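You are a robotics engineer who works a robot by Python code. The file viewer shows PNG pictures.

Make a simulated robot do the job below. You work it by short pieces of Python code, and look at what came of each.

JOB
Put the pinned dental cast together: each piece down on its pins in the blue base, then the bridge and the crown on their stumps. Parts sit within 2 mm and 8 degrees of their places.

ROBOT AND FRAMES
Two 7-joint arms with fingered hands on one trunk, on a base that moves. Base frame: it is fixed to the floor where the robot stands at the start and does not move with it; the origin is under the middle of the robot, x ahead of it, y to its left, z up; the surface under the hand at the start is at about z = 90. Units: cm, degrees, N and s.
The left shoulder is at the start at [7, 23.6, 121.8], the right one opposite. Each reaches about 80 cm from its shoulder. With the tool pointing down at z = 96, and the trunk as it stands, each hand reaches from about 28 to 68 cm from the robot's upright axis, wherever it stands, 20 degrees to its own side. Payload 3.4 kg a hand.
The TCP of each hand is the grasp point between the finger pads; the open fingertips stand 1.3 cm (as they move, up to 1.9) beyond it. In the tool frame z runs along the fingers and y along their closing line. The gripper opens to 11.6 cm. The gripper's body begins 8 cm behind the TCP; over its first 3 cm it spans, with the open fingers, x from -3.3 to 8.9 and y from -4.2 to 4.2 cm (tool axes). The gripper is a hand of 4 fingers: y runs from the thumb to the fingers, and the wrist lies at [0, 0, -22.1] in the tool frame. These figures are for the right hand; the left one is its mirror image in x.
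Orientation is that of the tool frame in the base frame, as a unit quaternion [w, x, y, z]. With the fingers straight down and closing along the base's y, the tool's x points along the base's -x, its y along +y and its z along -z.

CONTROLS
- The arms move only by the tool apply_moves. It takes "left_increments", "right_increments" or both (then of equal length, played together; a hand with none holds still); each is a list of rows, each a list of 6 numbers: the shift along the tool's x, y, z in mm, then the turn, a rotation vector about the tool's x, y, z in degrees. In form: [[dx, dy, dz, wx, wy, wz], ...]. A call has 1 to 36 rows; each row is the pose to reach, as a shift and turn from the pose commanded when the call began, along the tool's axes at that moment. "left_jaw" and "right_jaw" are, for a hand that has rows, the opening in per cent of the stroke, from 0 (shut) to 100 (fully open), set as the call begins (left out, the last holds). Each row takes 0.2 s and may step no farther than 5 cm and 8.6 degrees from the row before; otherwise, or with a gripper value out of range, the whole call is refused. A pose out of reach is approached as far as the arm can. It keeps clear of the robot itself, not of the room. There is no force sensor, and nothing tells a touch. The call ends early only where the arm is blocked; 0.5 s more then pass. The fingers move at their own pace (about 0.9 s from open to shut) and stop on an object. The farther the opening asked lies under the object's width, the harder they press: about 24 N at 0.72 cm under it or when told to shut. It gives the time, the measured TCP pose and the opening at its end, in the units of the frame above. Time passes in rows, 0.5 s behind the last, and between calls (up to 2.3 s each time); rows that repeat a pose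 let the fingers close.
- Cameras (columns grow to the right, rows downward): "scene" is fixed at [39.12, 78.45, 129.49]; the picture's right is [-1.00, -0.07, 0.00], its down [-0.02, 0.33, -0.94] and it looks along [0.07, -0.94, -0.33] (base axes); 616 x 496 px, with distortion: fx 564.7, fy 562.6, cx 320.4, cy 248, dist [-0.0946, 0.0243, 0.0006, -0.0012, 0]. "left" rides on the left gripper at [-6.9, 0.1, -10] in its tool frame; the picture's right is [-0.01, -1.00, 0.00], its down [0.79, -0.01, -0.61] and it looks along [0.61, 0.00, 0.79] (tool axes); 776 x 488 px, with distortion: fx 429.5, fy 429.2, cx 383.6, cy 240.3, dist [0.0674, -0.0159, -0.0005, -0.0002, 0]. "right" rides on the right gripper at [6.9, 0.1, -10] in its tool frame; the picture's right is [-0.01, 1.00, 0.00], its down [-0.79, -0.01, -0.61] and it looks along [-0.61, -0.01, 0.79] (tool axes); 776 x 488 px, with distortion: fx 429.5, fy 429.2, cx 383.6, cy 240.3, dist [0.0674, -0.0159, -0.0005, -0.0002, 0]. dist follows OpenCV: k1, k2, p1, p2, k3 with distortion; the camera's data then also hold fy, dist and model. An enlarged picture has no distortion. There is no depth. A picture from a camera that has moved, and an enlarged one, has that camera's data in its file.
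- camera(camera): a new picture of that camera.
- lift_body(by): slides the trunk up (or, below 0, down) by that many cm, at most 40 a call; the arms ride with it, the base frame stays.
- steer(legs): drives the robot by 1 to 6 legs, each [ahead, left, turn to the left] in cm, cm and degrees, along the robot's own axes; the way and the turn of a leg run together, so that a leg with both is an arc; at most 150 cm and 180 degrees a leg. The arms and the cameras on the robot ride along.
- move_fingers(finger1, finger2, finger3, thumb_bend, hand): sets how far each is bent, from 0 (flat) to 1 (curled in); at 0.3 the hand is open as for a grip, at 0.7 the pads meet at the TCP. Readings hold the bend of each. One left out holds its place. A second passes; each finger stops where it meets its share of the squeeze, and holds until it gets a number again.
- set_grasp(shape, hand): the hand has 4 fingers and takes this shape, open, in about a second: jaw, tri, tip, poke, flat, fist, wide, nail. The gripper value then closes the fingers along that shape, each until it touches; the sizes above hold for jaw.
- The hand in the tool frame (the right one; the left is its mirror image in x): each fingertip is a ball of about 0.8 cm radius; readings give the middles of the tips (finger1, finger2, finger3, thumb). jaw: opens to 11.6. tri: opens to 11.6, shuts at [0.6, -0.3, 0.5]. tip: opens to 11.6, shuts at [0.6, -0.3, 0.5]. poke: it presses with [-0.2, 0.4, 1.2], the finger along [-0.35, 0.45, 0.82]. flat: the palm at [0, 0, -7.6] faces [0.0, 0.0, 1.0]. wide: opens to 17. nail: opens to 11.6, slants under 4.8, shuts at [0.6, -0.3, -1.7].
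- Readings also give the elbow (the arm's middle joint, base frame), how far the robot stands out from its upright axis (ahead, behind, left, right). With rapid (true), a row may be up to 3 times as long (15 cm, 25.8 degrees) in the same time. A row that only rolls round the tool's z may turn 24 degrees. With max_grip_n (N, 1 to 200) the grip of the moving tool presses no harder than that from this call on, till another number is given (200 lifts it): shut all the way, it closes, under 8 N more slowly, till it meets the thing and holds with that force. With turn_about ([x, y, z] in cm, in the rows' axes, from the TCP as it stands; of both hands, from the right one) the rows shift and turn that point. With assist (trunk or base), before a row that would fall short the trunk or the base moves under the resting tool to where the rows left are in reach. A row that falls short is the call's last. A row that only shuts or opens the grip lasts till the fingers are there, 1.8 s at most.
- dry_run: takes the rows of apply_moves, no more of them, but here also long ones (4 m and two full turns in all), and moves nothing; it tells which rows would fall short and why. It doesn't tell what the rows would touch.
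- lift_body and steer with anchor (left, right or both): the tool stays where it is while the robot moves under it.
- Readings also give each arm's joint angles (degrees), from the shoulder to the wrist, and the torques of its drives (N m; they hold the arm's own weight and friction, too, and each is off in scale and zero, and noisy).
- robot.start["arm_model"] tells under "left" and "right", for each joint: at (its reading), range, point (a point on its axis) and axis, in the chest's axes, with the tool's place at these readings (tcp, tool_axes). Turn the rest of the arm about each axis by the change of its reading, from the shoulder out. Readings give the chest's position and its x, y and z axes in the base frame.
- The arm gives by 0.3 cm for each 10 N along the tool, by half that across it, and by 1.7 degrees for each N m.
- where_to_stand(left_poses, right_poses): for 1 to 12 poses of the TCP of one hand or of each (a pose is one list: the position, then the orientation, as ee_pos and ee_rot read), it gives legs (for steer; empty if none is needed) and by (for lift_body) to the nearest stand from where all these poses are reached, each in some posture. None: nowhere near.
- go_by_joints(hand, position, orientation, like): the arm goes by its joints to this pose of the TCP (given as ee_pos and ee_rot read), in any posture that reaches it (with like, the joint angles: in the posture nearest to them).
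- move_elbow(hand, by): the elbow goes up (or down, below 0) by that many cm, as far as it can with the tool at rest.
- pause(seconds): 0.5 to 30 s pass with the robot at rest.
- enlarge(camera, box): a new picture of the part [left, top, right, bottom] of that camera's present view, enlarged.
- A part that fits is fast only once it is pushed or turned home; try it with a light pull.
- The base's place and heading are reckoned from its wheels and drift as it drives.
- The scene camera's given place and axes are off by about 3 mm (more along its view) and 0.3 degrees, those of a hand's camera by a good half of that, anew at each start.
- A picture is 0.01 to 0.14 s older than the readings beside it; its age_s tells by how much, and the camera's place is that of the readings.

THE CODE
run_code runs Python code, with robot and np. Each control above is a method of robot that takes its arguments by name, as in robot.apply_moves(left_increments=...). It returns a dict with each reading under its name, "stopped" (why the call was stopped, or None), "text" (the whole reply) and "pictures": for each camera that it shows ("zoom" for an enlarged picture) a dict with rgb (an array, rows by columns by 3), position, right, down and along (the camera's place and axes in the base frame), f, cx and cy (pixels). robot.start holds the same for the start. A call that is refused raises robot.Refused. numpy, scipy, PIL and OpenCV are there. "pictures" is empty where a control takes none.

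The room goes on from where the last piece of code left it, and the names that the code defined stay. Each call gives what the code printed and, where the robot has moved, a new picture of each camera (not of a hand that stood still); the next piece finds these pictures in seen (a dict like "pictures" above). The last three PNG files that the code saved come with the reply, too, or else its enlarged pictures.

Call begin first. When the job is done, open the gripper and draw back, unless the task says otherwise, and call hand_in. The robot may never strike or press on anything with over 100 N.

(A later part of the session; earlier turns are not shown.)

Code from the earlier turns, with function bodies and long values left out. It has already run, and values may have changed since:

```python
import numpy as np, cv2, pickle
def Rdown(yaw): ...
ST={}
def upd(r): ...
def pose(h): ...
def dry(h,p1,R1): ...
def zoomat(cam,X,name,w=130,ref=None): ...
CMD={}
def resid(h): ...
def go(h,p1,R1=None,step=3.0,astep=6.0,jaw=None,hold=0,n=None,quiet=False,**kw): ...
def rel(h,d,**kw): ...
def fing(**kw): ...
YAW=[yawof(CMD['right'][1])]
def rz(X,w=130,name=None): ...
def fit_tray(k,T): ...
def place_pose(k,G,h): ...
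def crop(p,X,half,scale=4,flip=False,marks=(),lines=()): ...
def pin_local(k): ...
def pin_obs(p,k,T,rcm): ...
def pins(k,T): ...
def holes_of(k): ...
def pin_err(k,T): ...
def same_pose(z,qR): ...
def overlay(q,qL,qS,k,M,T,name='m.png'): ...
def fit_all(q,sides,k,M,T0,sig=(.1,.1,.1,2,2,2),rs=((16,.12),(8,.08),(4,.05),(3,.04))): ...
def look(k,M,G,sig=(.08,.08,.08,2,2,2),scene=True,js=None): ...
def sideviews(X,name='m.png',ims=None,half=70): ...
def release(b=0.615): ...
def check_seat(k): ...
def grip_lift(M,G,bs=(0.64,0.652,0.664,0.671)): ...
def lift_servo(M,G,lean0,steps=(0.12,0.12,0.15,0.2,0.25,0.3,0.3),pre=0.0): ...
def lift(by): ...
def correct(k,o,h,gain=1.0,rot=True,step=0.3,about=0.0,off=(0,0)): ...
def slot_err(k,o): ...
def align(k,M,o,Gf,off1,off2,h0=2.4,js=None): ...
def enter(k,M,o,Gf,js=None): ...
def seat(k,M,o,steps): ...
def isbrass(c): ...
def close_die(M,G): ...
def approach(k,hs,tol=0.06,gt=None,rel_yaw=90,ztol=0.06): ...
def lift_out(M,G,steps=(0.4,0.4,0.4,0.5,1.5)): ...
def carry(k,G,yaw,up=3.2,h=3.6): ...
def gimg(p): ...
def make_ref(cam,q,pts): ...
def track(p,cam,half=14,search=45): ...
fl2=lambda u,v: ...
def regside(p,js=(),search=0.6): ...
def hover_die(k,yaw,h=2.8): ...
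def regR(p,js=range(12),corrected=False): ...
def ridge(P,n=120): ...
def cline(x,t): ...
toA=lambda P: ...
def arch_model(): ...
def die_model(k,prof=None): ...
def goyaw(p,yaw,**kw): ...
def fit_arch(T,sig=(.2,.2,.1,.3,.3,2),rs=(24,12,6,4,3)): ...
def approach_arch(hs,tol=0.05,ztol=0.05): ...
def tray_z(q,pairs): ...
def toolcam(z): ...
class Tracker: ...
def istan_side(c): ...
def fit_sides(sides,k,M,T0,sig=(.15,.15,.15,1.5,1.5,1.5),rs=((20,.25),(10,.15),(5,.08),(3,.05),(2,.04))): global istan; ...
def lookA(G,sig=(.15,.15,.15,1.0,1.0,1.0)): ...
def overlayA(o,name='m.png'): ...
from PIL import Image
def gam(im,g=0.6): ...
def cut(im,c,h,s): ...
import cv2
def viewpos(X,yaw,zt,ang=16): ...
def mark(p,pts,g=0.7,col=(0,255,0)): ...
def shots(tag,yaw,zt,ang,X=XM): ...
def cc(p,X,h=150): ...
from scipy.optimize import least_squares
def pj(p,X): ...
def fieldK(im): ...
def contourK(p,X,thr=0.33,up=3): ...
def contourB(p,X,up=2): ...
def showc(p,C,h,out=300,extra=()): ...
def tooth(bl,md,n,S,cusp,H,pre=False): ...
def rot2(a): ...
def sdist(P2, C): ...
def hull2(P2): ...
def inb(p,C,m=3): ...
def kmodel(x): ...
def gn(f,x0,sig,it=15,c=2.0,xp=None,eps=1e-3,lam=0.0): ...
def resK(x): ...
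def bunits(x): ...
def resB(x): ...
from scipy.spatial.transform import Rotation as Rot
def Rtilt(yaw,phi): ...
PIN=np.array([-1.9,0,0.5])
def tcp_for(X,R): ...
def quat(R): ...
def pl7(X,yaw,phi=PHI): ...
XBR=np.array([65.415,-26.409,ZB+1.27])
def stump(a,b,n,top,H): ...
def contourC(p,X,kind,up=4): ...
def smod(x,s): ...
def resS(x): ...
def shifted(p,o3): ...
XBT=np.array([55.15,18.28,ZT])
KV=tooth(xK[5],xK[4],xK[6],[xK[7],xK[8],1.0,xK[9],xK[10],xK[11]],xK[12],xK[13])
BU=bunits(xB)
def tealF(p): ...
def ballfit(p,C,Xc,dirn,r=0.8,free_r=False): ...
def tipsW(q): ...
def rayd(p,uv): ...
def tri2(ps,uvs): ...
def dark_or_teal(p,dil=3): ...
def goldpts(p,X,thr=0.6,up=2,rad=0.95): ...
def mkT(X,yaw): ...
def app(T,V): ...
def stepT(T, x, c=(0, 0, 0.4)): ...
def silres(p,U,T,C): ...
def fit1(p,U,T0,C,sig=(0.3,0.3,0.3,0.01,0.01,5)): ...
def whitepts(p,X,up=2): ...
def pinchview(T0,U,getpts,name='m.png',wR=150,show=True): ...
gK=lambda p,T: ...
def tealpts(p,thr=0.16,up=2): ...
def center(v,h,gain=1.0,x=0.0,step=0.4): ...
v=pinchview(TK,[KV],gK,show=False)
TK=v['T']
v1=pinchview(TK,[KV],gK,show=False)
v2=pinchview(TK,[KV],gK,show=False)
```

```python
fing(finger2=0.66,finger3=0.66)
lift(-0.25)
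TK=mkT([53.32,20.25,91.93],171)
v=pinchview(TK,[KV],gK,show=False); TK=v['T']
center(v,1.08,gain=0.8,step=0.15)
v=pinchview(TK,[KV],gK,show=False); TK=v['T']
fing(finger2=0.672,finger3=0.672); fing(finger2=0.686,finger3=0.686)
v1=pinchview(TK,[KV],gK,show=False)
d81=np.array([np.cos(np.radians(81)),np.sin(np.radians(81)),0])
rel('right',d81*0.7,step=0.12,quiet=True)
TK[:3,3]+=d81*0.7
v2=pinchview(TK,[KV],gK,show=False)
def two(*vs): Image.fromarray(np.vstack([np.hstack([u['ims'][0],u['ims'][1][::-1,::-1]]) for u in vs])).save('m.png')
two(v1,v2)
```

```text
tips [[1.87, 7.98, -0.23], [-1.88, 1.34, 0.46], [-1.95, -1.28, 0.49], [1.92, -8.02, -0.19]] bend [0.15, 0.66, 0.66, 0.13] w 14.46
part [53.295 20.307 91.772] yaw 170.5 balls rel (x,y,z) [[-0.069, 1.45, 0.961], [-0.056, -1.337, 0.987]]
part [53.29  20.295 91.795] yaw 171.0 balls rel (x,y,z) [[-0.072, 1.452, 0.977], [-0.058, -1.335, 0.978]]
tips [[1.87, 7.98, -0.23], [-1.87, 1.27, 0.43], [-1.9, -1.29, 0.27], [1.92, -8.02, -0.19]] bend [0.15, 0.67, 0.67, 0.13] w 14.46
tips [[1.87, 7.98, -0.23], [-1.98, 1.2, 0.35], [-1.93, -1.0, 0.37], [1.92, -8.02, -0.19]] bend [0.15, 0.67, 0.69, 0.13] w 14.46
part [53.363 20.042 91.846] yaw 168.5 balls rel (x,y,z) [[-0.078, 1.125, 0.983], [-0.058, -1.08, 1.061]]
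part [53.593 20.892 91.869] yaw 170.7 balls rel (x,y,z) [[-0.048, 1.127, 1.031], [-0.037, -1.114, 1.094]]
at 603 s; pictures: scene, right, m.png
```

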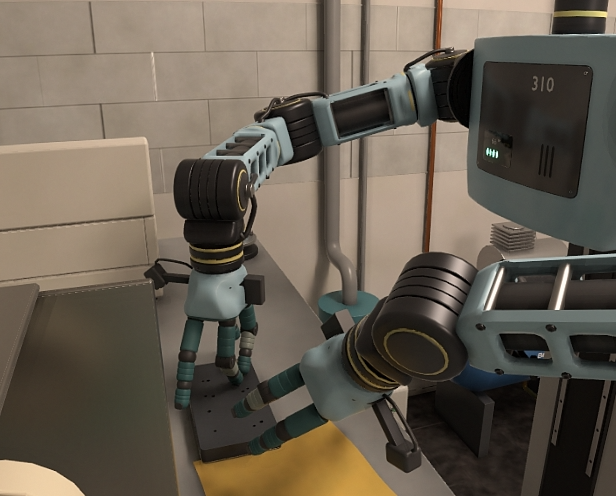

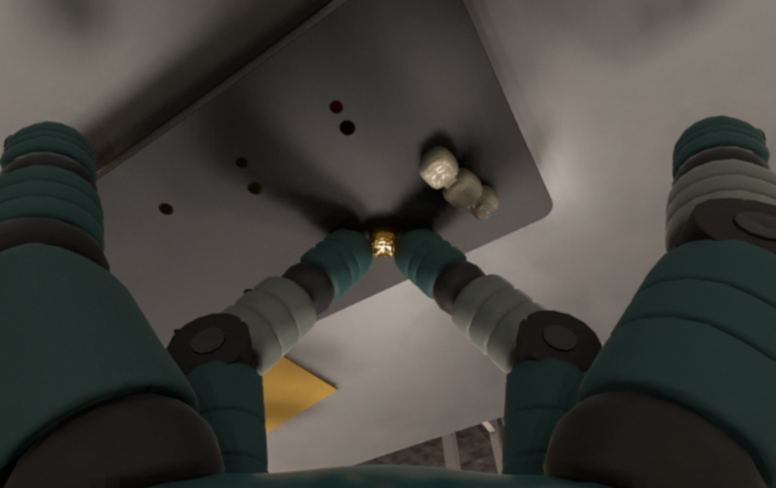

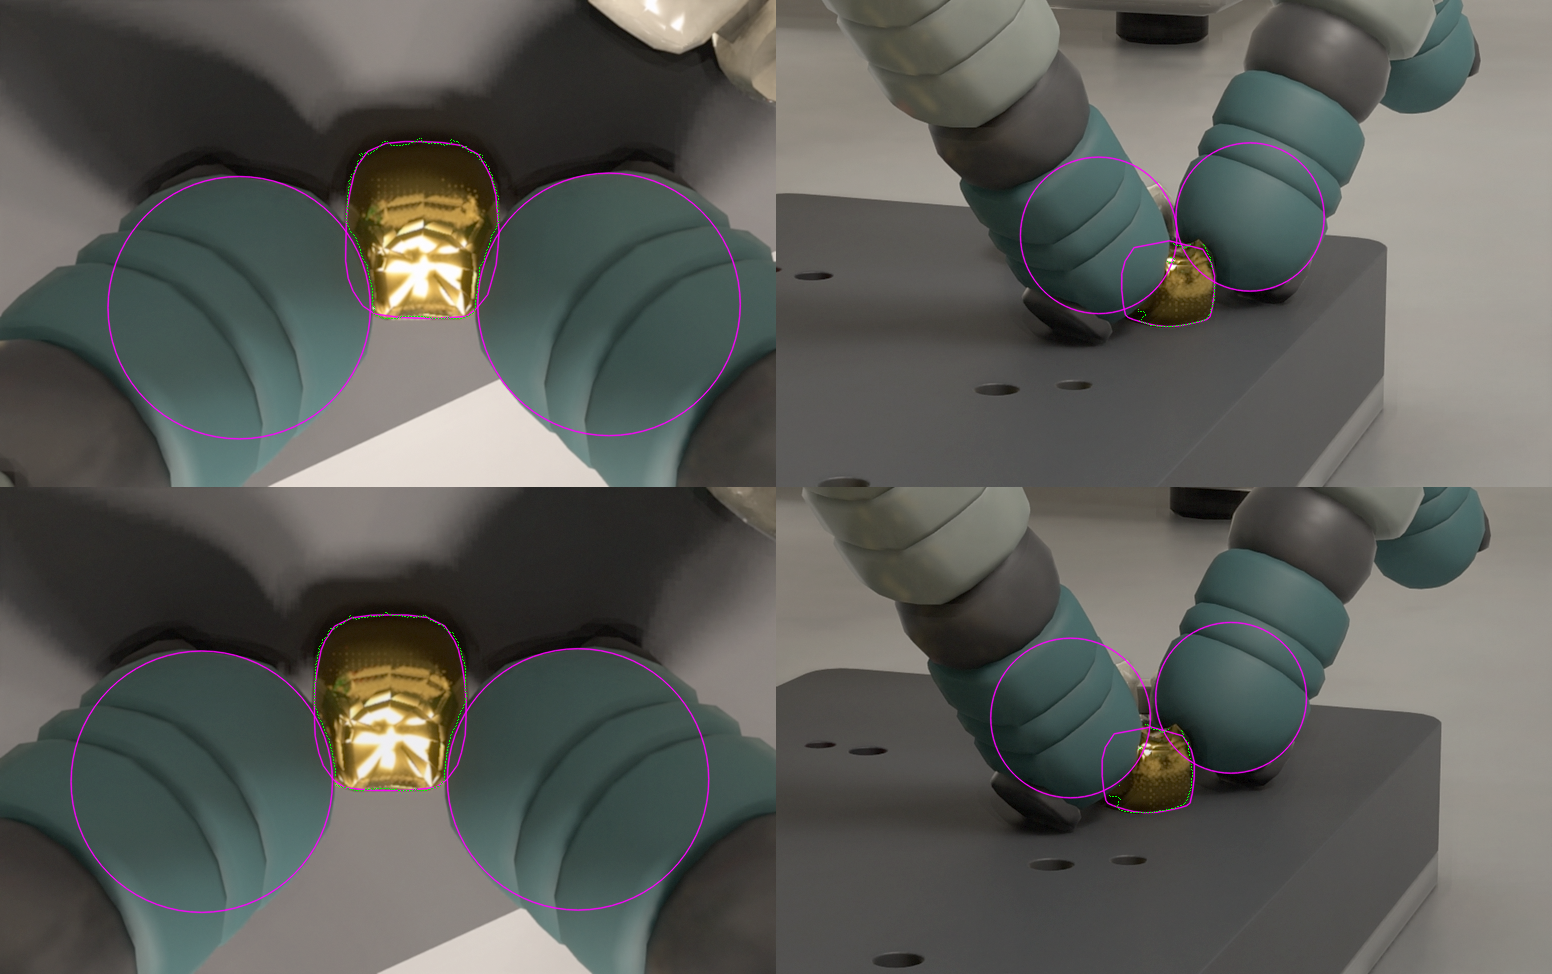

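```python
def pinch_now():
    P,R=CMD['right']; return P+R@PIN
vs=[]; yk=171
for i in range(3):
    X=pinch_now()+d81*0.6; yk-=15
    if i==0: X[2]+=0.02
    go('right',tcp_for(X,Rdown(yk)),Rdown(yk),step=0.12,astep=2.5,quiet=True); YAW[0]=yk
    TK=mkT(TK[:3,3]+d81*0.6,yk); TK[2,3]=91.9
    v=pinchview(TK,[KV],gK,show=False); vs.append(v)
    rr=[b for b in v['rel'] if b is not None]; m=np.mean(rr,0)
    if len(rr)==2 and (abs(m[0])>0.2 or m[2]>1.2): print('stop'); break
    TK=v['T']
two(vs[0],vs[-1])
```

```text
part [53.633 21.508 91.904] yaw 160.8 balls rel (x,y,z) [[-0.143, 1.141, 0.992], [-0.191, -1.12, 1.001]]
part [53.801 21.986 91.879] yaw 153.0 balls rel (x,y,z) [[-0.319, 1.144, 0.948], [-0.358, -1.083, 0.985]]
stop
at 607 s; pictures: scene, right, m.png
```

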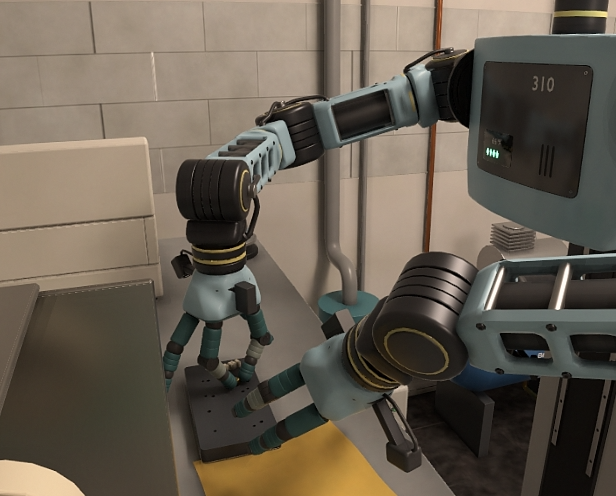

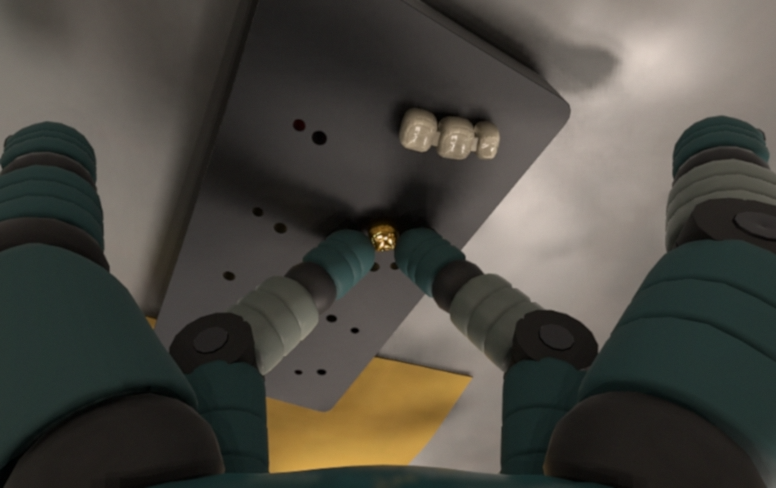

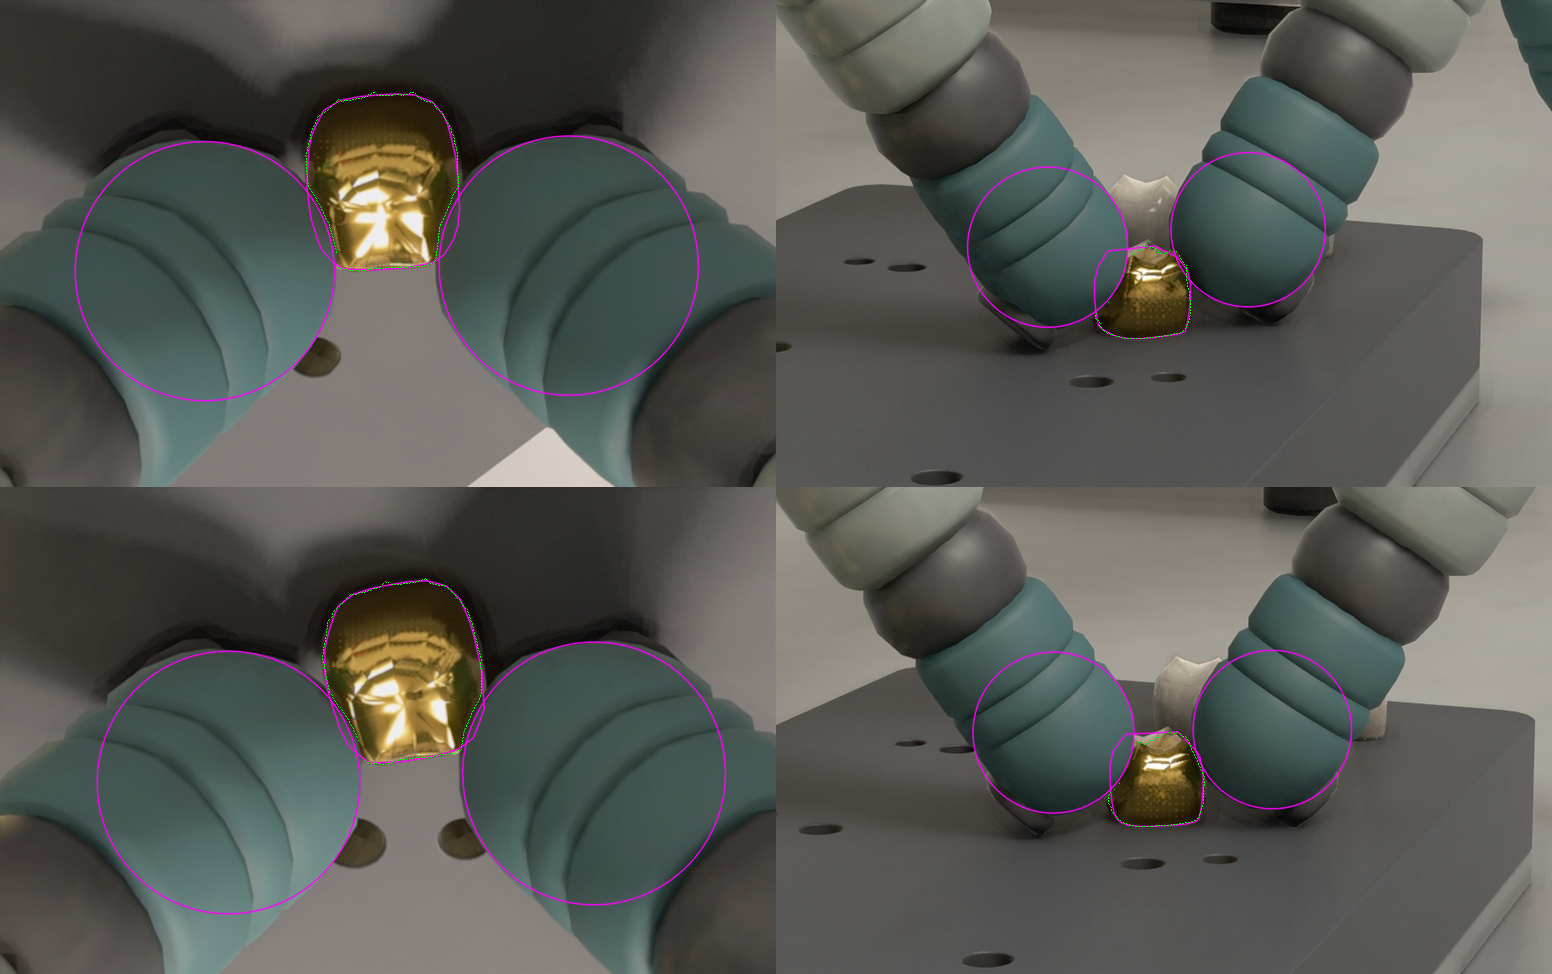

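```python
fing(finger2=0.65,finger3=0.65)
rel('right',[0,0,1.5],step=0.5,quiet=True)
v=pinchview(TK,[KV],gK,show=False); TK=v['T']
rel('right',[0,0,9],step=2,quiet=True)
fing(finger1=0.3,thumb_bend=0.3,finger2=0.645,finger3=0.645)
print(TK[:3,3], ST['stands out'], ST['robot x, y, heading'])
r=robot.where_to_stand(right_poses=[pl7(XBT+[0,0,0.8],222.4,58),pl7(XBT+[0,0,8],222.4,58),pl7(XBR+[0,0,0.8],221.2,58),pl7(XBR+[0,0,8],221.2,58),pl7([53.8,22,92.7],243,58),pl7([67.7,-31.15,97.3],190.2,58),pl7([60,-4,104],222,58)]); print(r['text'])
```

```text
tips [[1.87, 7.98, -0.23], [-1.92, 1.58, 0.48], [-1.87, -1.55, 0.48], [1.92, -8.02, -0.19]] bend [0.15, 0.65, 0.65, 0.13] w 14.46
part [53.937 21.979 91.874] yaw 152.5 balls rel (x,y,z) [[-0.301, 1.577, 2.56], [-0.329, -1.57, 2.559]]
tips [[1.91, 6.67, 0.4], [-1.93, 1.73, 0.56], [-1.88, -1.64, 0.48], [1.93, -6.59, 0.56]] bend [0.29, 0.64, 0.64, 0.3] w 11.83
[53.937 21.979 91.874] [57.2, 26.3, 54.8, 35.6] [8.69, 4.09, 23.0]
legs: []
by: 10.0
at 612 s; pictures: scene, right, 1367_zoom.png, 1369_zoom.png
```

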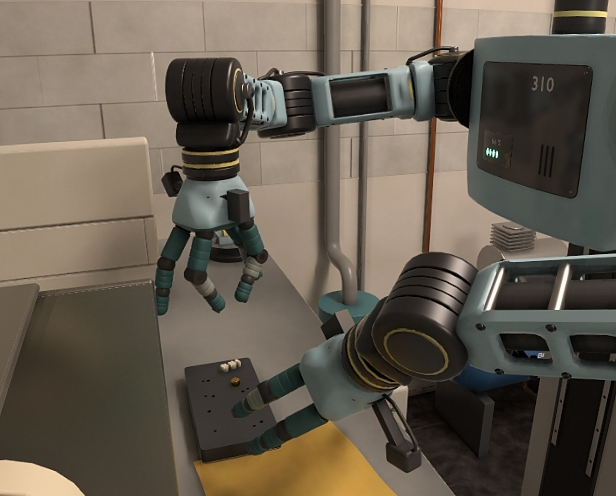

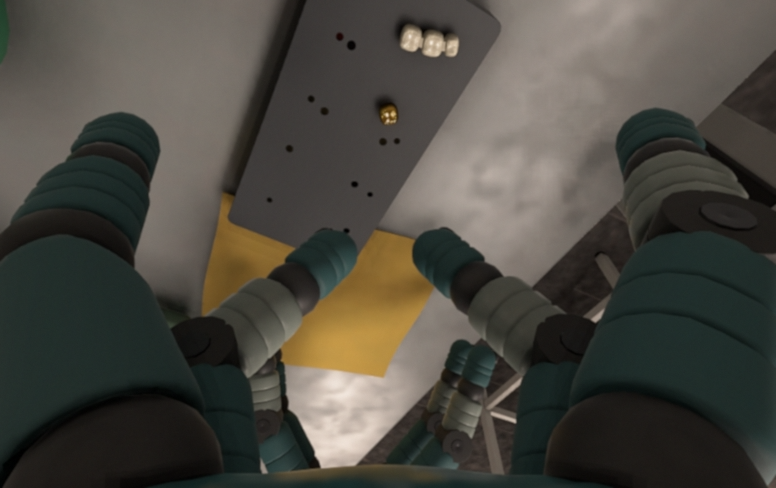

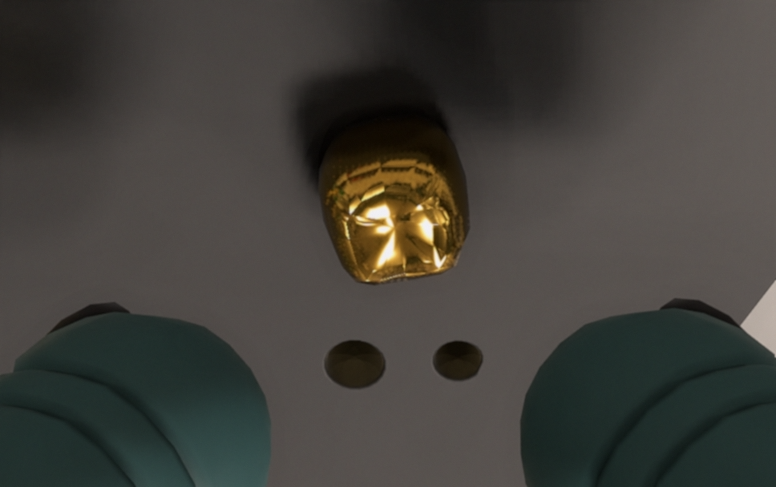

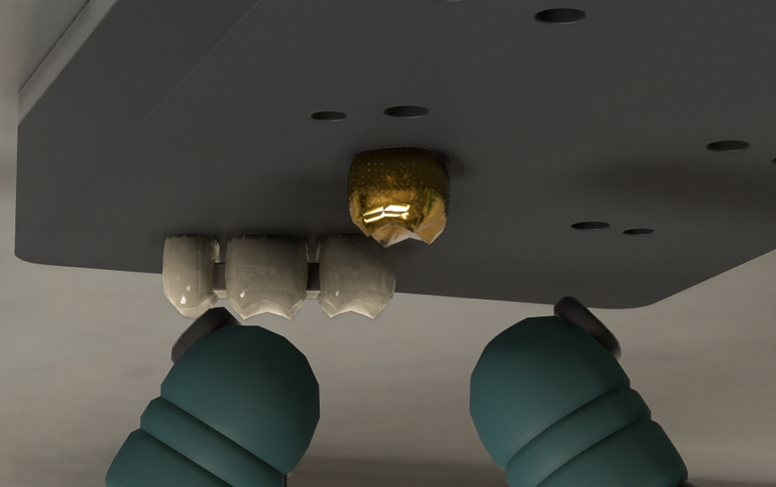

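```python
b0=np.array(ST['robot x, y, heading']); c0=np.array(ST['chest position'])
r=robot.steer(legs=[[-9,0,0]],anchor='left'); upd(r); print(r['stopped'])
b1=np.array(ST['robot x, y, heading']); print(b0,b1,c0,ST['chest position'])
Rh=rot2(b1[2]-b0[2]); P,R=CMD['right']
CMD['right']=(np.r_[b1[:2],0]+Rh@(P-np.r_[b0[:2],0]),Rh@R)
print(resid('right'),resid('left'),ST['left_elbow'],ST['left_joint angles'])
print(dry('right',np.array([56,8,108.]),Rdown(222.4)))
```

```text
None
[ 8.69  4.09 23.  ] [ 0.64  0.54 22.9 ] [  9.11   4.66 124.57] [0.99, 1.16, 124.66]
(array([ 0.171,  0.048, -0.042]), array([ 0.108, -0.038,  0.093])) (array([0.294, 0.707, 0.11 ]), array([-0.296,  0.023, -0.141])) [5.95, 51.21, 119.74] [74.7, 55.4, -92.0, 98.1, -69.4, 40.9, 43.2]
every row is in reach
right fingertips at the last pose, as now bent (base frame): [[61.8, 4.2, 107.4], [55.6, 5.3, 107.4], [53.4, 7.8, 107.4], [52.8, 14.0, 107.5]]
at 614 s; pictures: scene, right
```

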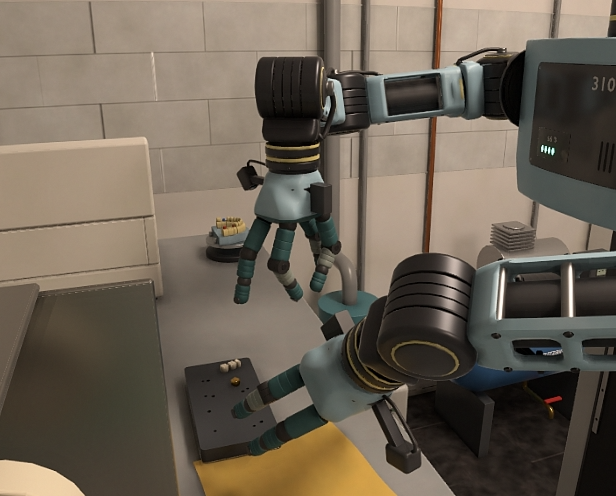

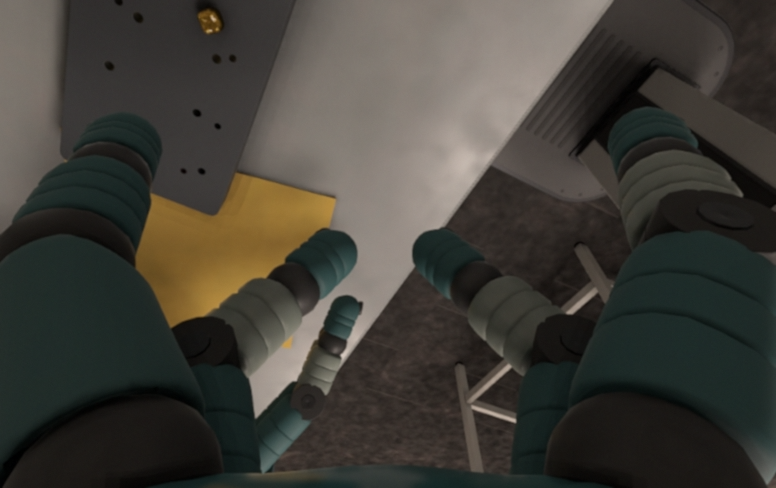

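```python
go('right',np.array([54,10,107.]),Rdown(222.4),step=2,astep=8); YAW[0]=222.4
PHI=60; RBT=Rtilt(222.4,PHI); RBR=Rtilt(221.2,PHI)
t=dry('right',tcp_for(XBT+[0,0,8],RBT),RBT); print(t)
if t.startswith('every'):
    go('right',tcp_for(XBT+[0,0,8],RBT),RBT,step=2,astep=6); print(ST['right_elbow'],ST['chest position'])
    print(dry('right',tcp_for(XBT+[0,0,0.8],RBT),RBT))
    print(dry('right',tcp_for(XBR+[0,0,4],RBR),RBR))
```

```text
right cmd [ 54.  10. 107.] ypr [-137.6    0.     0. ] res [ 0.26 -0.21 -0.04] [-0.02 -0.26  0.31] w 11.72 J [86.8, 29.7, -77.3, 83.6, -94.4, 100.5, -56.7]
every row is in reach
right fingertips at the last pose, as now bent (base frame): [[60.8, 14.7, 103.2], [56.1, 17.2, 99.9], [53.8, 19.6, 99.9], [51.9, 24.6, 103.2]]
right cmd [ 55.532  18.629 101.845] ypr [-137.6   60.     0. ] res [0.07 0.06 0.12] [-0.36  0.74 -0.06] w 11.72 J [90.3, 38.1, -112.0, 113.5, -164.9, 52.3, 2.7]
[43.5, -22.58, 124.55] [1.06, 1.04, 125.22]
right hand would fall short: row 1, 2 (row 1: joint 5 at its end (1 is at the shoulder); short by 3.8 cm and 1.0 degrees; another posture of the arm reaches the last pose; with assist the robot looks for a place from which the rows are in reach)
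right fingertips at the last pose, as now bent (base frame): [[61.0, 14.6, 95.9], [56.4, 17.0, 92.6], [54.1, 19.4, 92.6], [52.1, 24.4, 95.9]]
right hand would fall short: row 1, 2 (row 1: joint 5 at its end (1 is at the shoulder); short by 4.7 cm and 1.0 degrees; another posture of the arm reaches the last pose; with assist the robot looks for a place from which the rows are in reach)
right fingertips at the last pose, as now bent (base frame): [[71.2, -30.2, 103.3], [66.6, -27.8, 100.0], [64.4, -25.3, 100.0], [62.5, -20.3, 103.3]]
at 620 s; pictures: scene, right
```

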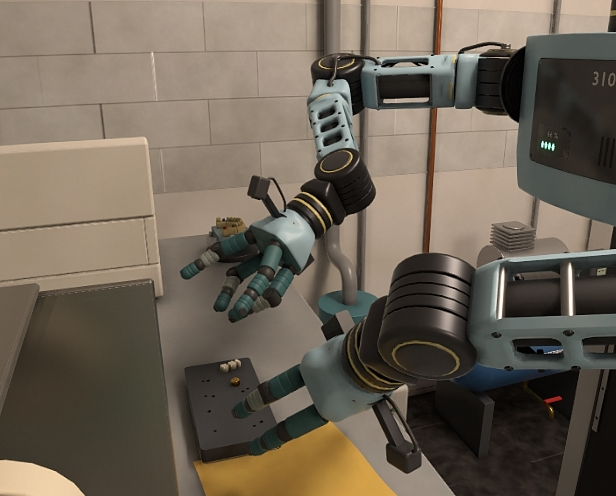

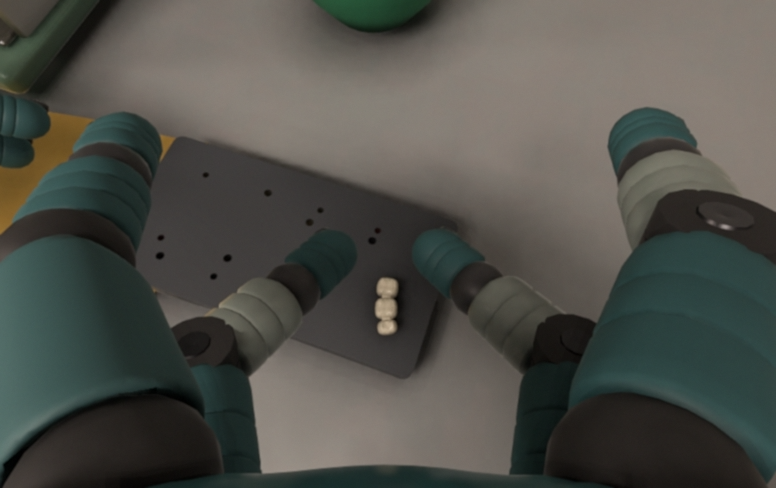

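```python
AM=robot.start['arm_model']['right']
def fk(qj,AMx=None):
    AMx=AMx or AM
    R=np.eye(3); t=np.zeros(3); pts_=[]
    for i in range(7):
        a=np.array(AMx['axis'][i]); p=np.array(AMx['point'][i]); pts_.append(R@p+t)
        Ri=Rot.from_rotvec(a/np.linalg.norm(a)*np.radians(qj[i]-AMx['at'][i])).as_matrix()
        t=R@(p-Ri@p)+t; R=R@Ri
    return R@np.array(AMx['tcp'])+t,R@np.array(AMx['tool_axes']).T,pts_
CP=np.array(ST['chest position']); CA=np.array(ST['chest axes']).T
p_,R_,pts_=fk(ST['right_joint angles']); print(CP+CA@p_,ST['right_ee_pos'],CP+CA@pts_[3],ST['right_elbow']); print(np.round(CA@R_,2),np.round(pose('right')[1],2))
def swivel(pts_):
    S_=pts_[1]; W=pts_[5]; E=pts_[3]; n=(W-S_)/np.linalg.norm(W-S_)
    dn=np.array([0,0,-1.0]); dn=dn-n*(dn@n); dn/=np.linalg.norm(dn); out=np.cross(dn,n)
    if out[1]>0: out=-out
    e=E-S_; return np.degrees(np.arctan2(e@out,e@dn))
def ik(P,R,sw,q0,cp):
    Pc=CA.T@(P-cp); Rc=CA.T@R
    def f(q):
        p,Rq,pt=fk(q); return np.r_[p-Pc,Rot.from_matrix(Rq@Rc.T).as_rotvec()*20,(swivel(pt)-sw)*0.2]
    s=least_squares(f,q0,method='lm',max_nfev=400); return s.x,np.linalg.norm(s.fun)
print('swivel now',swivel(pts_), AM['range'])
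keyp={'btray':(XBT+[0,0,0.8],222.4),'ktray':([53.9,22,92.7],243),'mid':([60,-4,101.5],222),'bbase+':(XBR+[0,0,4],221.2),'bbase':(XBR+[0,0,0.8],221.2),'kbase':([67.7,-31.15,97.3],190.2)}
import time; t0=time.time()
for dz in (0,-10):
    for sw in (100,80,60,40):
        q0=np.array(ST['right_joint angles'],float); print('dz',dz,'sw',sw)
        for n,(X,yaw) in keyp.items():
            R=Rtilt(yaw,PHI); qq,e=ik(tcp_for(X,R),R,sw,q0,CP+[0,0,dz]); q0=qq
            print('   %-7s'%n,np.round(qq).astype(int),'%.2f'%e if e>0.05 else '')
print(time.time()-t0)
```

```text
[ 55.482  18.442 102.169] [55.6, 18.69, 101.97] [ 43.418 -22.838 124.28 ] [43.5, -22.58, 124.55]
[[ 0.38  0.67  0.63]
 [ 0.34 -0.74  0.58]
 [ 0.86 -0.   -0.51]] [[ 0.38  0.67  0.63]
 [ 0.34 -0.74  0.58]
 [ 0.86 -0.   -0.51]]
swivel now 101.35318088653199 [[-66.0, 170.0], [-23.0, 147.0], [-147.0, 147.0], [2.0, 144.0], [-164.0, 164.0], [-115.0, 115.0], [-172.0, 172.0]]
dz 0 sw 100
   btray   [  79   34 -114  105 -179   50   10] 
   ktray   [  78   35 -111   98 -178   25   -3] 
   mid     [ 104   85 -126  125 -159   24  -23] 
   bbase+  [  99  104 -118   98 -218  -24   23] 
   bbase   [ 113  104 -134   95 -215  -23   17] 
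   kbase   [ 108  105 -131  105 -159   17  -25] 
dz 0 sw 80
   btray   [  59   38  -91  105 -180   50  -10] 
   ktray   [  59   38  -87   98 -163   27  -36] 
   mid     [  -3   74  -12  125 -142   32  -55] 
   bbase+  [ -44   65   39   98  -67   36 -139] 
   bbase   [ -39   64   32   95  -66   34 -145] 
   kbase   [ -42   62   32  105 -138   25  -61] 
dz 0 sw 60
   btray   [  39   35  -67  105 -180   50  -29] 
   ktray   [  40   34  -64   98 -153   33  -63] 
   mid     [  -8   55    0  125 -136   44  -76] 
   bbase+  [ -25   53   36   98  -85   50 -134] 
   bbase   [ -24   51   32   95  -84   47 -139] 
   kbase   [ -27   48   31  105 -133   36  -82] 
dz 0 sw 40
   btray   [  23   26  -48  105 -181   50  -49] 
   ktray   [  26   24  -44   98 -150   40  -84] 
   mid     [  -6   37    7  125 -136   55  -92] 
   bbase+  [ -12   40   38   98  -99   64 -135] 
   bbase   [ -12   38   36   95  -98   61 -139] 
   kbase   [ -15   34   34  105 -134   47  -98] 
dz -10 sw 100
   btray   [  91   39 -109  115 -162   53    0] 
   ktray   [  91   40 -108  108 -153   29  -21] 
   mid     [  -6   99    1  130 -127   28  -42] 
   bbase+  [  68  108  -77  103  -41   30 -142] 
   bbase   [  76  107  -88  102  -41   28 -146] 
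   kbase   [  75  108  -87  112 -129   23  -45] 
dz -10 sw 80
   btray   [  69   41  -85  115 -163   58  -19] 
   ktray   [  68   42  -82  108 -145   37  -45] 
   mid     [   3   80   -1  130 -123   43  -59] 
   bbase+  [ -61   70   66  103  -67   42 -127] 
   bbase   [ -55   69   57  102  -68   40 -130] 
   kbase   [ -57   67   57  112 -124   36  -64] 
dz -10 sw 60
   btray   [  47   36  -61  115 -166   63  -37] 
   ktray   [  48   36  -59  108 -144   46  -64] 
   mid     [   5   61    4  130 -125   57  -72] 
   bbase+  [ -28   61   48  103  -83   57 -122] 
   bbase   [ -27   58   44  102  -84   54 -126] 
   kbase   [ -29   56   43  112 -126   49  -78] 
dz -10 sw 40
   btray   [  31   25  -43  115 -171   66  -54] 
   ktray   [  33   25  -40  108 -146   55  -80] 
   mid     [   8   43    9  130 -130   71  -84] 
   bbase+  [  -8   49   43  103  -97   72 -122] 
   bbase   [ -10   46   41  102  -98   69 -126] 
   kbase   [ -12   42   40  112 -132   61  -90] 
1.2964813709259033
at 620 s; pictures: none, as the robot has not moved
```

```python
for dz in (-16,):
    for sw in (100,80):
        q0=np.array(ST['right_joint angles'],float); print('dz',dz,'sw',sw)
        for n,(X,yaw) in keyp.items():
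            R=Rtilt(yaw,PHI); qq,e=ik(tcp_for(X,R),R,sw,q0,CP+[0,0,dz]); q0=qq
            print('   %-7s'%n,np.round(qq).astype(int),'%.2f'%e if e>0.05 else '')
r=robot.lift_body(by=-8,anchor='both'); upd(r); print(r['stopped'],ST['right_joint angles'],ST['left_joint angles'],ST['right_elbow'],ST['left_elbow'])
if r['stopped'] is None:
    r=robot.lift_body(by=-8,anchor='both'); upd(r); print(r['stopped'],ST['right_joint angles'],ST['left_joint angles'],ST['right_elbow'],ST['left_elbow'])
print(resid('right'),resid('left'),ST['chest position'])
print(dry('right',tcp_for(XBT+[0,0,0.8],RBT),RBT))
print(dry('right',tcp_for(XBR+[0,0,4],RBR),RBR))
```

```text
dz -16 sw 100
   btray   [  98   41 -105  118 -150   55   -7] 
   ktray   [  98   42 -105  111 -138   32  -30] 
   mid     [   2  103    4  129 -109   32  -52] 
   bbase+  [  56  111  -59  102  -40   35 -136] 
   bbase   [  62  110  -68  103  -41   33 -139] 
   kbase   [  63  111  -68  113 -113   27  -55] 
dz -16 sw 80
   btray   [  74   42  -80  118 -153   63  -24] 
   ktray   [  75   42  -79  111 -135   43  -49] 
   mid     [  24   84  -12  129 -112   48  -61] 
   bbase+  [-255  107  266  102  -64   47 -122] 
   bbase   [-247  109  255  103  -66   45 -125] 
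   kbase   [-247  110  255  113 -116   42  -66] 
None [92.5, 37.9, -113.3, 114.0, -163.7, 52.2, 3.4] [74.7, 55.5, -91.9, 98.3, -69.6, 41.0, 43.5] [43.44, -22.57, 124.6] [5.63, 51.12, 119.53]
None [103.5, 40.0, -110.3, 117.9, -148.5, 53.3, -3.8] [83.8, 57.9, -89.9, 102.6, -67.8, 48.3, 50.2] [43.12, -23.89, 121.25] [4.79, 51.85, 115.09]
(array([ 0.108, -0.079,  0.145]), array([-0.546,  0.939, -0.109])) (array([0.454, 0.647, 0.26 ]), array([-0.097,  0.094, -0.172])) [0.93, 1.12, 116.91]
every row is in reach
right fingertips at the last pose, as now bent (base frame): [[61.0, 14.8, 96.0], [56.3, 17.1, 92.7], [54.1, 19.5, 92.7], [52.1, 24.5, 96.0]]
every row is in reach
right fingertips at the last pose, as now bent (base frame): [[71.3, -30.0, 103.7], [66.6, -27.6, 100.4], [64.5, -25.1, 100.4], [62.6, -20.1, 103.7]]
at 622 s; pictures: scene
```

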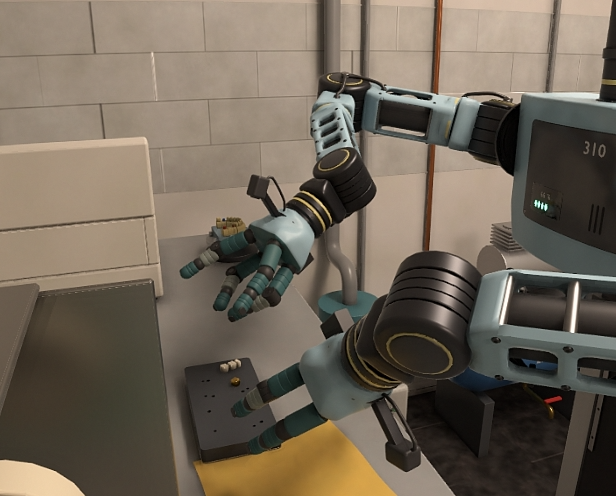

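```python
r=robot.lift_body(by=-8,anchor='both'); upd(r); print(r['stopped'],ST['right_joint angles'],ST['left_joint angles'],ST['right_elbow'],ST['left_elbow'],ST['chest position'])
print(r['text'][:300])
CMD['right']=tuple(np.array(a) for a in pose('right')); CMD['left']=tuple(np.array(a) for a in pose('left'))
LTRAY=(CMD['left'][0].copy(),CMD['left'][1].copy())
go('right',tcp_for(XBT+[0,0,2.6],RBT),RBT,step=1.2)
q=rz(XBT+[0,0,0.8],170); qL=zoomat('left',XBT+[0,0,1.0],None,w=130)
Image.fromarray(np.hstack([gam(q['rgb'],0.7),gam(qL['rgb'][::-1,::-1],0.7)])).save('m.png')
```

```text
None [113.1, 40.9, -105.6, 117.5, -132.3, 54.8, -12.8] [91.1, 58.1, -85.0, 102.8, -64.8, 57.4, 55.5] [41.55, -24.99, 116.92] [5.01, 51.81, 109.46] [0.89, 1.01, 108.8]
time: 624.1
left_ee_pos: [44.23, 31.58, 96.54]
left_ee_rot: [0.162, 0.837, -0.396, 0.34]
left_grip_width: 11.58
left_shape: jaw
left_bend: [0.3, 0.3, 0.3, 0.3]
left_fingertips: [[-2.01, 6.62, 0.51], [1.9, 6.61, 0.55], [1.89, -6.59, 0.58], [-1.92, -6.55, 0.47]]
left_joint angles: [91.1, 58.1, -85.0, 
right cmd [55.532 18.629 96.445] ypr [-137.6   60.     0. ] res [ 0.18  0.21 -0.02] [-0.05  0.12  0.57] w 11.72 J [105.0, 40.8, -108.0, 118.6, -145.7, 53.9, -6.5]
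at 625 s; pictures: scene, right, m.png
```

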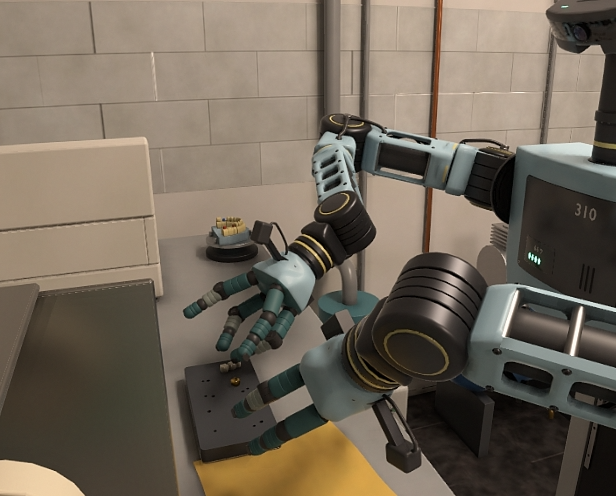

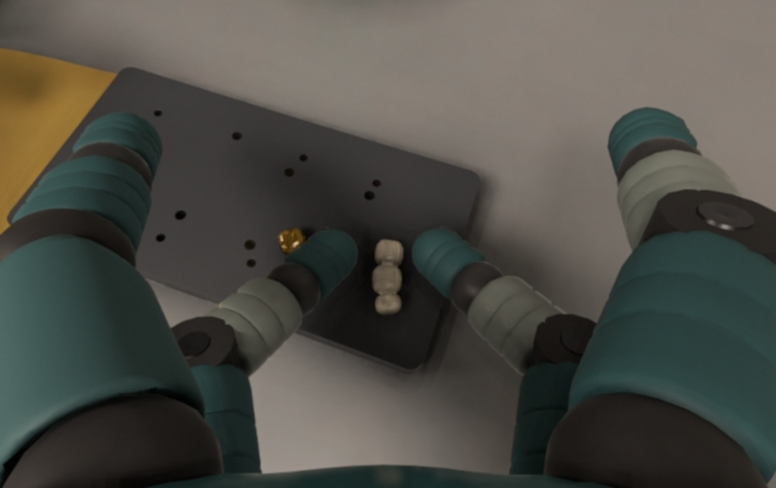

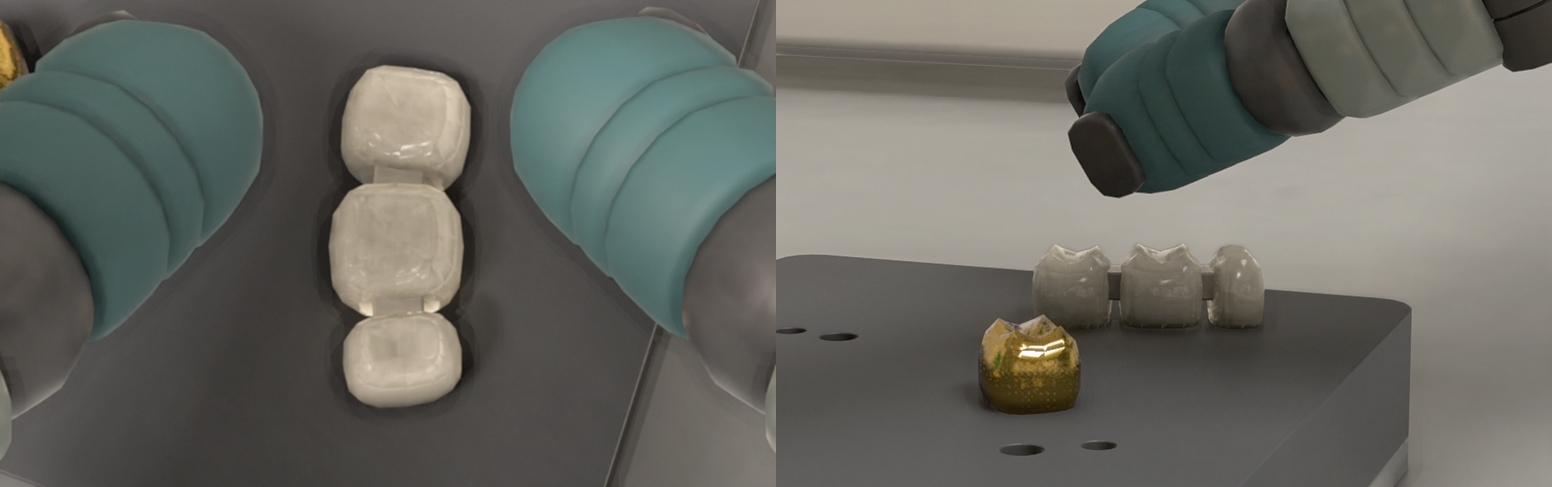

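```python
def labf(p):
    if '_lab' not in p:
        L=cv2.cvtColor(cv2.GaussianBlur(p['rgb'].astype(np.float32)/255,(0,0),0.8),cv2.COLOR_RGB2Lab); p['_lab']=L*np.array([1,2.0,2.0],np.float32); p['_occ']=dark_or_teal(p,2)
    return p['_lab']
def outline(p,U,T,ds=3.0):
    Ps=[pj(p,app(T,u)) for u in U]; out=[]
    for i,P2 in enumerate(Ps):
        Hh=hull2(P2); c=Hh.mean(0); E=np.roll(Hh,-1,0)-Hh; Ln=np.linalg.norm(E,axis=1); cs=np.r_[0,np.cumsum(Ln)]
        s=np.arange(0,cs[-1],ds); j=np.searchsorted(cs,s,side='right')-1
        Q=Hh[j]+E[j]*((s-cs[j])/Ln[j])[:,None]; Nn=np.stack([E[j,1],-E[j,0]],1)/Ln[j,None]; Nn*=np.sign(((Q-c)*Nn).sum(1))[:,None]
        ok=np.ones(len(Q),bool); sc=p['f']/np.dot(T[:3,3]-p['position'],p['along'])
        for k2,P3 in enumerate(Ps):
            if k2!=i: ok&=sdist(P3,Q)>0.12*sc
        out.append(np.c_[Q,Nn][ok])
    return np.vstack(out),sc
def edgepts(p,U,T,w=0.12,minc=1.0):
    L=labf(p); sc0=p['f']/np.dot(T[:3,3]-p['position'],p['along']); O,sc=outline(p,U,T,ds=max(1.5,0.035*sc0)); W=max(2.5,w*sc); t=np.arange(-W-1,W+1.01,0.5)
    X=O[:,None,:2]+t[None,:,None]*O[:,None,2:]; h,w_=L.shape[:2]
    ins=(X[...,0].min(1)>1)&(X[...,1].min(1)>1)&(X[...,0].max(1)<w_-2)&(X[...,1].max(1)<h-2); X=X[ins]; O=O[ins]
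    prof=cv2.remap(L,X[...,0].astype(np.float32),X[...,1].astype(np.float32),cv2.INTER_LINEAR)
    g=np.linalg.norm(prof[:,4:]-prof[:,:-4],axis=2)/2; tt=t[2:-2]
    j=np.argmax(g*np.exp(-0.5*(tt/(W*0.9))**2),1); j=np.clip(j,1,len(tt)-2); ii=np.arange(len(j))
    a,b,c=g[ii,j-1],g[ii,j],g[ii,j+1]; off=np.clip(0.5*(a-c)/np.minimum(a-2*b+c,-1e-6),-1,1)
    C=O[:,:2]+(tt[j]+0.5*off)[:,None]*O[:,2:]
    Oi=np.round(O[:,:2]-O[:,2:]*1.0).astype(int); Ci=np.round(C).astype(int)
    ok=(b>minc)&~p['_occ'][Oi[:,1],Oi[:,0]]&~p['_occ'][Ci[:,1],Ci[:,0]]
    return C[ok]
def track1(p,U,T0,sig=(0.3,0.3,0.3,0.01,0.01,4),ws=(0.35,0.2,0.1,0.05)):
    T=T0.copy(); x=np.zeros(6)
    for w in ws:
        C=edgepts(p,U,T,w)
        x,r,sd=gn(lambda x:silres(p,U,stepT(T0,x),C),x,sig,it=6,xp=np.zeros(6),c=max(1.5,w*15)); T=stepT(T0,x)
    return T,C,np.median(abs(r))
def coarse(p,U,T0,rng=0.7):
    # brute-force image shift by gradient correlation along the outline
    L=labf(p); O,sc=outline(p,U,T0,ds=4); gx=cv2.Sobel(L,cv2.CV_32F,1,0); gy=cv2.Sobel(L,cv2.CV_32F,0,1); occ=p['_occ']; best=(-1,0,0); h,w=occ.shape
    st=max(1,int(0.025*sc))
    for dy in range(-int(rng*sc),int(rng*sc)+1,st):
        for dx in range(-int(rng*sc),int(rng*sc)+1,st):
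            xi=np.clip(np.round(O[:,0]+dx).astype(int),0,w-1); yi=np.clip(np.round(O[:,1]+dy).astype(int),0,h-1)
            s=np.sqrt(np.linalg.norm(gx[yi,xi]*O[:,2:3]+gy[yi,xi]*O[:,3:4],axis=1))[~occ[yi,xi]].sum()
            if s>best[0]: best=(s,dx,dy)
    T=T0.copy(); T[:3,3]+=(best[1]*p['right']+best[2]*p['down'])/sc; return T
def drawfit(p,U,T,C=(),bs=(),g=0.7):
    im=gam(p['rgb'],g).copy()
    for b in bs:
        if b: cv2.circle(im,tuple(int(v*16) for v in b[0]),int(b[1]*b[3]*16),(255,0,255),1,cv2.LINE_AA,4)
    for u in U: cv2.polylines(im,[np.round(hull2(pj(p,app(T,u)))*16).astype(np.int32)],True,(255,0,255),1,cv2.LINE_AA,4)
    for u in C: im[int(round(u[1])),int(round(u[0]))]=(0,255,0)
    return im
def pinchview2(T0,U,wR=170,rng=0.0,show=True,pitch=False):
    Xc=app(T0,[0,0,0.4]); q=rz(Xc+[0,0,0.2],wR); qL=zoomat('left',Xc+[0,0,0.4],None,w=130)
    P,R,tw,dw=tipsW(q); uv=[]; ims=[]; Ts=[]
    near=int(np.argmin([np.linalg.norm(t-qL['position']) for t in tw]))
    for p in(q,qL):
        Ct=tealpts(p); bs=[ballfit(p,Ct,tw[i],dw[i]) if (p is q or i==near) else None for i in(0,1)]
        Ti=coarse(p,U,T0,rng) if rng else T0
        T,C,e=track1(p,U,Ti,sig=(0.3,0.3,0.3,0.01,0.01,4) if p is q else (0.3,0.3,0.3)+((4,4,0.3) if pitch else (0.01,0.01,0.3)),ws=(0.15,0.1,0.05) if rng else (0.25,0.15,0.08,0.05)); Ts.append(T)
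        uv.append([pj(p,app(T,[0,0,0.4]))]+[b[0] if b else None for b in bs]); ims.append(drawfit(p,U,T,C,bs))
    Xk=tri2((q,qL),(uv[0][0],uv[1][0])); base=Xk-np.array([0,0,0.4]); T=Ts[0].copy(); T[:3,3]=base
    Bn=tri2((q,qL),(uv[0][1+near],uv[1][1+near]))
    def onh(uv_,z): d=rayd(q,uv_); return q['position']+d*(z-q['position'][2])/d[2]
    b0=onh(uv[0][0],Xk[2])-[0,0,0.4]
    Bs=[onh(uv[0][1+i],Bn[2]) for i in(0,1)]
    ey=R[:,1].copy(); ey[2]=0; ey/=np.linalg.norm(ey); ex=np.cross(ey,[0,0,-1.0]); Fm=np.stack([ex,ey,[0,0,1.0]],1)
    rel_=[Fm.T@(b-b0) for b in Bs]; yaw=np.degrees(np.arctan2(T[1,0],T[0,0]))
    pit=np.degrees(np.arcsin(Ts[1][:3,:3][2]@(T[:3,:3].T@ex)))
    print('part',np.round(base,3),'yaw %.1f pitch %.1f'%(yaw,pit),'balls rel',[np.round(b,3).tolist() for b in rel_],'t',ST['time'])
    o_=dict(T=T,rel=rel_,F=Fm,q=q,qL=qL,uv=uv,ims=ims,Ts=Ts)
    if show: two(o_)
    return o_
TB=mkT(XBT,132.4); v=pinchview2(TB,BU,rng=0.7); TB=v['T']
```

```text
part [55.477 18.436 91.577] yaw 132.2 pitch 0.0 balls rel [[0.016, 1.58, 3.049], [0.029, -1.718, 3.049]] t 625.5
at 625 s; pictures: m.png
```

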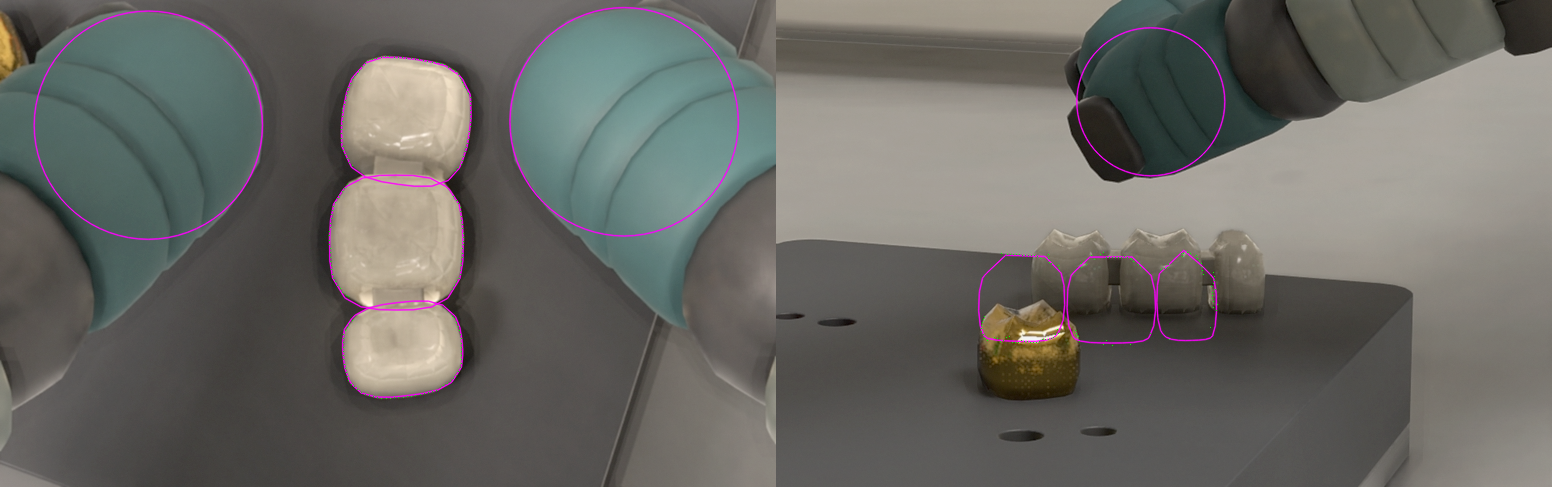

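```python
def pinchview2(T0,U,TL=None,wR=170,rng=0.0,show=True,pitch=False):
    Xc=app(T0,[0,0,0.4]); q=rz(Xc+[0,0,0.2],wR); qL=zoomat('left',Xc+[0,0,0.4],None,w=130)
    P,R,tw,dw=tipsW(q); uv=[]; ims=[]; Ts=[]
    near=int(np.argmin([np.linalg.norm(t-qL['position']) for t in tw]))
    for p in(q,qL):
        Ct=tealpts(p); bs=[ballfit(p,Ct,tw[i],dw[i]) if (p is q or i==near) else None for i in(0,1)]
        Ti=(coarse(p,U,T0,rng) if rng else T0) if p is q else (T0 if TL is None else TL)
        if p is qL: Ti=coarse(p,U,Ti,0.2)
        T,C,e=track1(p,U,Ti,sig=(0.3,0.3,0.3,0.01,0.01,4) if p is q else (0.3,0.3,0.3)+((4,4,0.3) if pitch else (0.01,0.01,0.3)),ws=(0.12,0.08,0.05)); Ts.append(T)
        uv.append([pj(p,app(T,[0,0,0.4]))]+[b[0] if b else None for b in bs]); ims.append(drawfit(p,U,T,C,bs))
    Xk=tri2((q,qL),(uv[0][0],uv[1][0])); base=Xk-np.array([0,0,0.4]); T=Ts[0].copy(); T[:3,3]=base
    Bn=tri2((q,qL),(uv[0][1+near],uv[1][1+near]))
    def onh(uv_,z): d=rayd(q,uv_); return q['position']+d*(z-q['position'][2])/d[2]
    b0=onh(uv[0][0],Xk[2])-[0,0,0.4]
    Bs=[onh(uv[0][1+i],Bn[2]) for i in(0,1)]
    ey=R[:,1].copy(); ey[2]=0; ey/=np.linalg.norm(ey); ex=np.cross(ey,[0,0,-1.0]); Fm=np.stack([ex,ey,[0,0,1.0]],1)
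    rel_=[Fm.T@(b-b0) for b in Bs]; yaw=np.degrees(np.arctan2(T[1,0],T[0,0]))
    pit=np.degrees(np.arcsin(Ts[1][:3,:3][2]@(T[:3,:3].T@ex)))
    print('part',np.round(base,3),'yaw %.1f pitch %.1f'%(yaw,pit),'balls rel',[np.round(b,3).tolist() for b in rel_],'t',ST['time'])
    o_=dict(T=T,rel=rel_,F=Fm,q=q,qL=qL,uv=uv,ims=ims,Ts=Ts)
    if show: two(o_)
    return o_
TB=mkT([55.2,18.35,91.95],132.3); v=pinchview2(TB,BU,rng=0.4); TB=v['T']
```

```text
part [55.199 18.212 91.957] yaw 132.2 pitch -0.0 balls rel [[0.134, 1.581, 2.668], [0.149, -1.717, 2.668]] t 625.5
at 625 s; pictures: m.png
```

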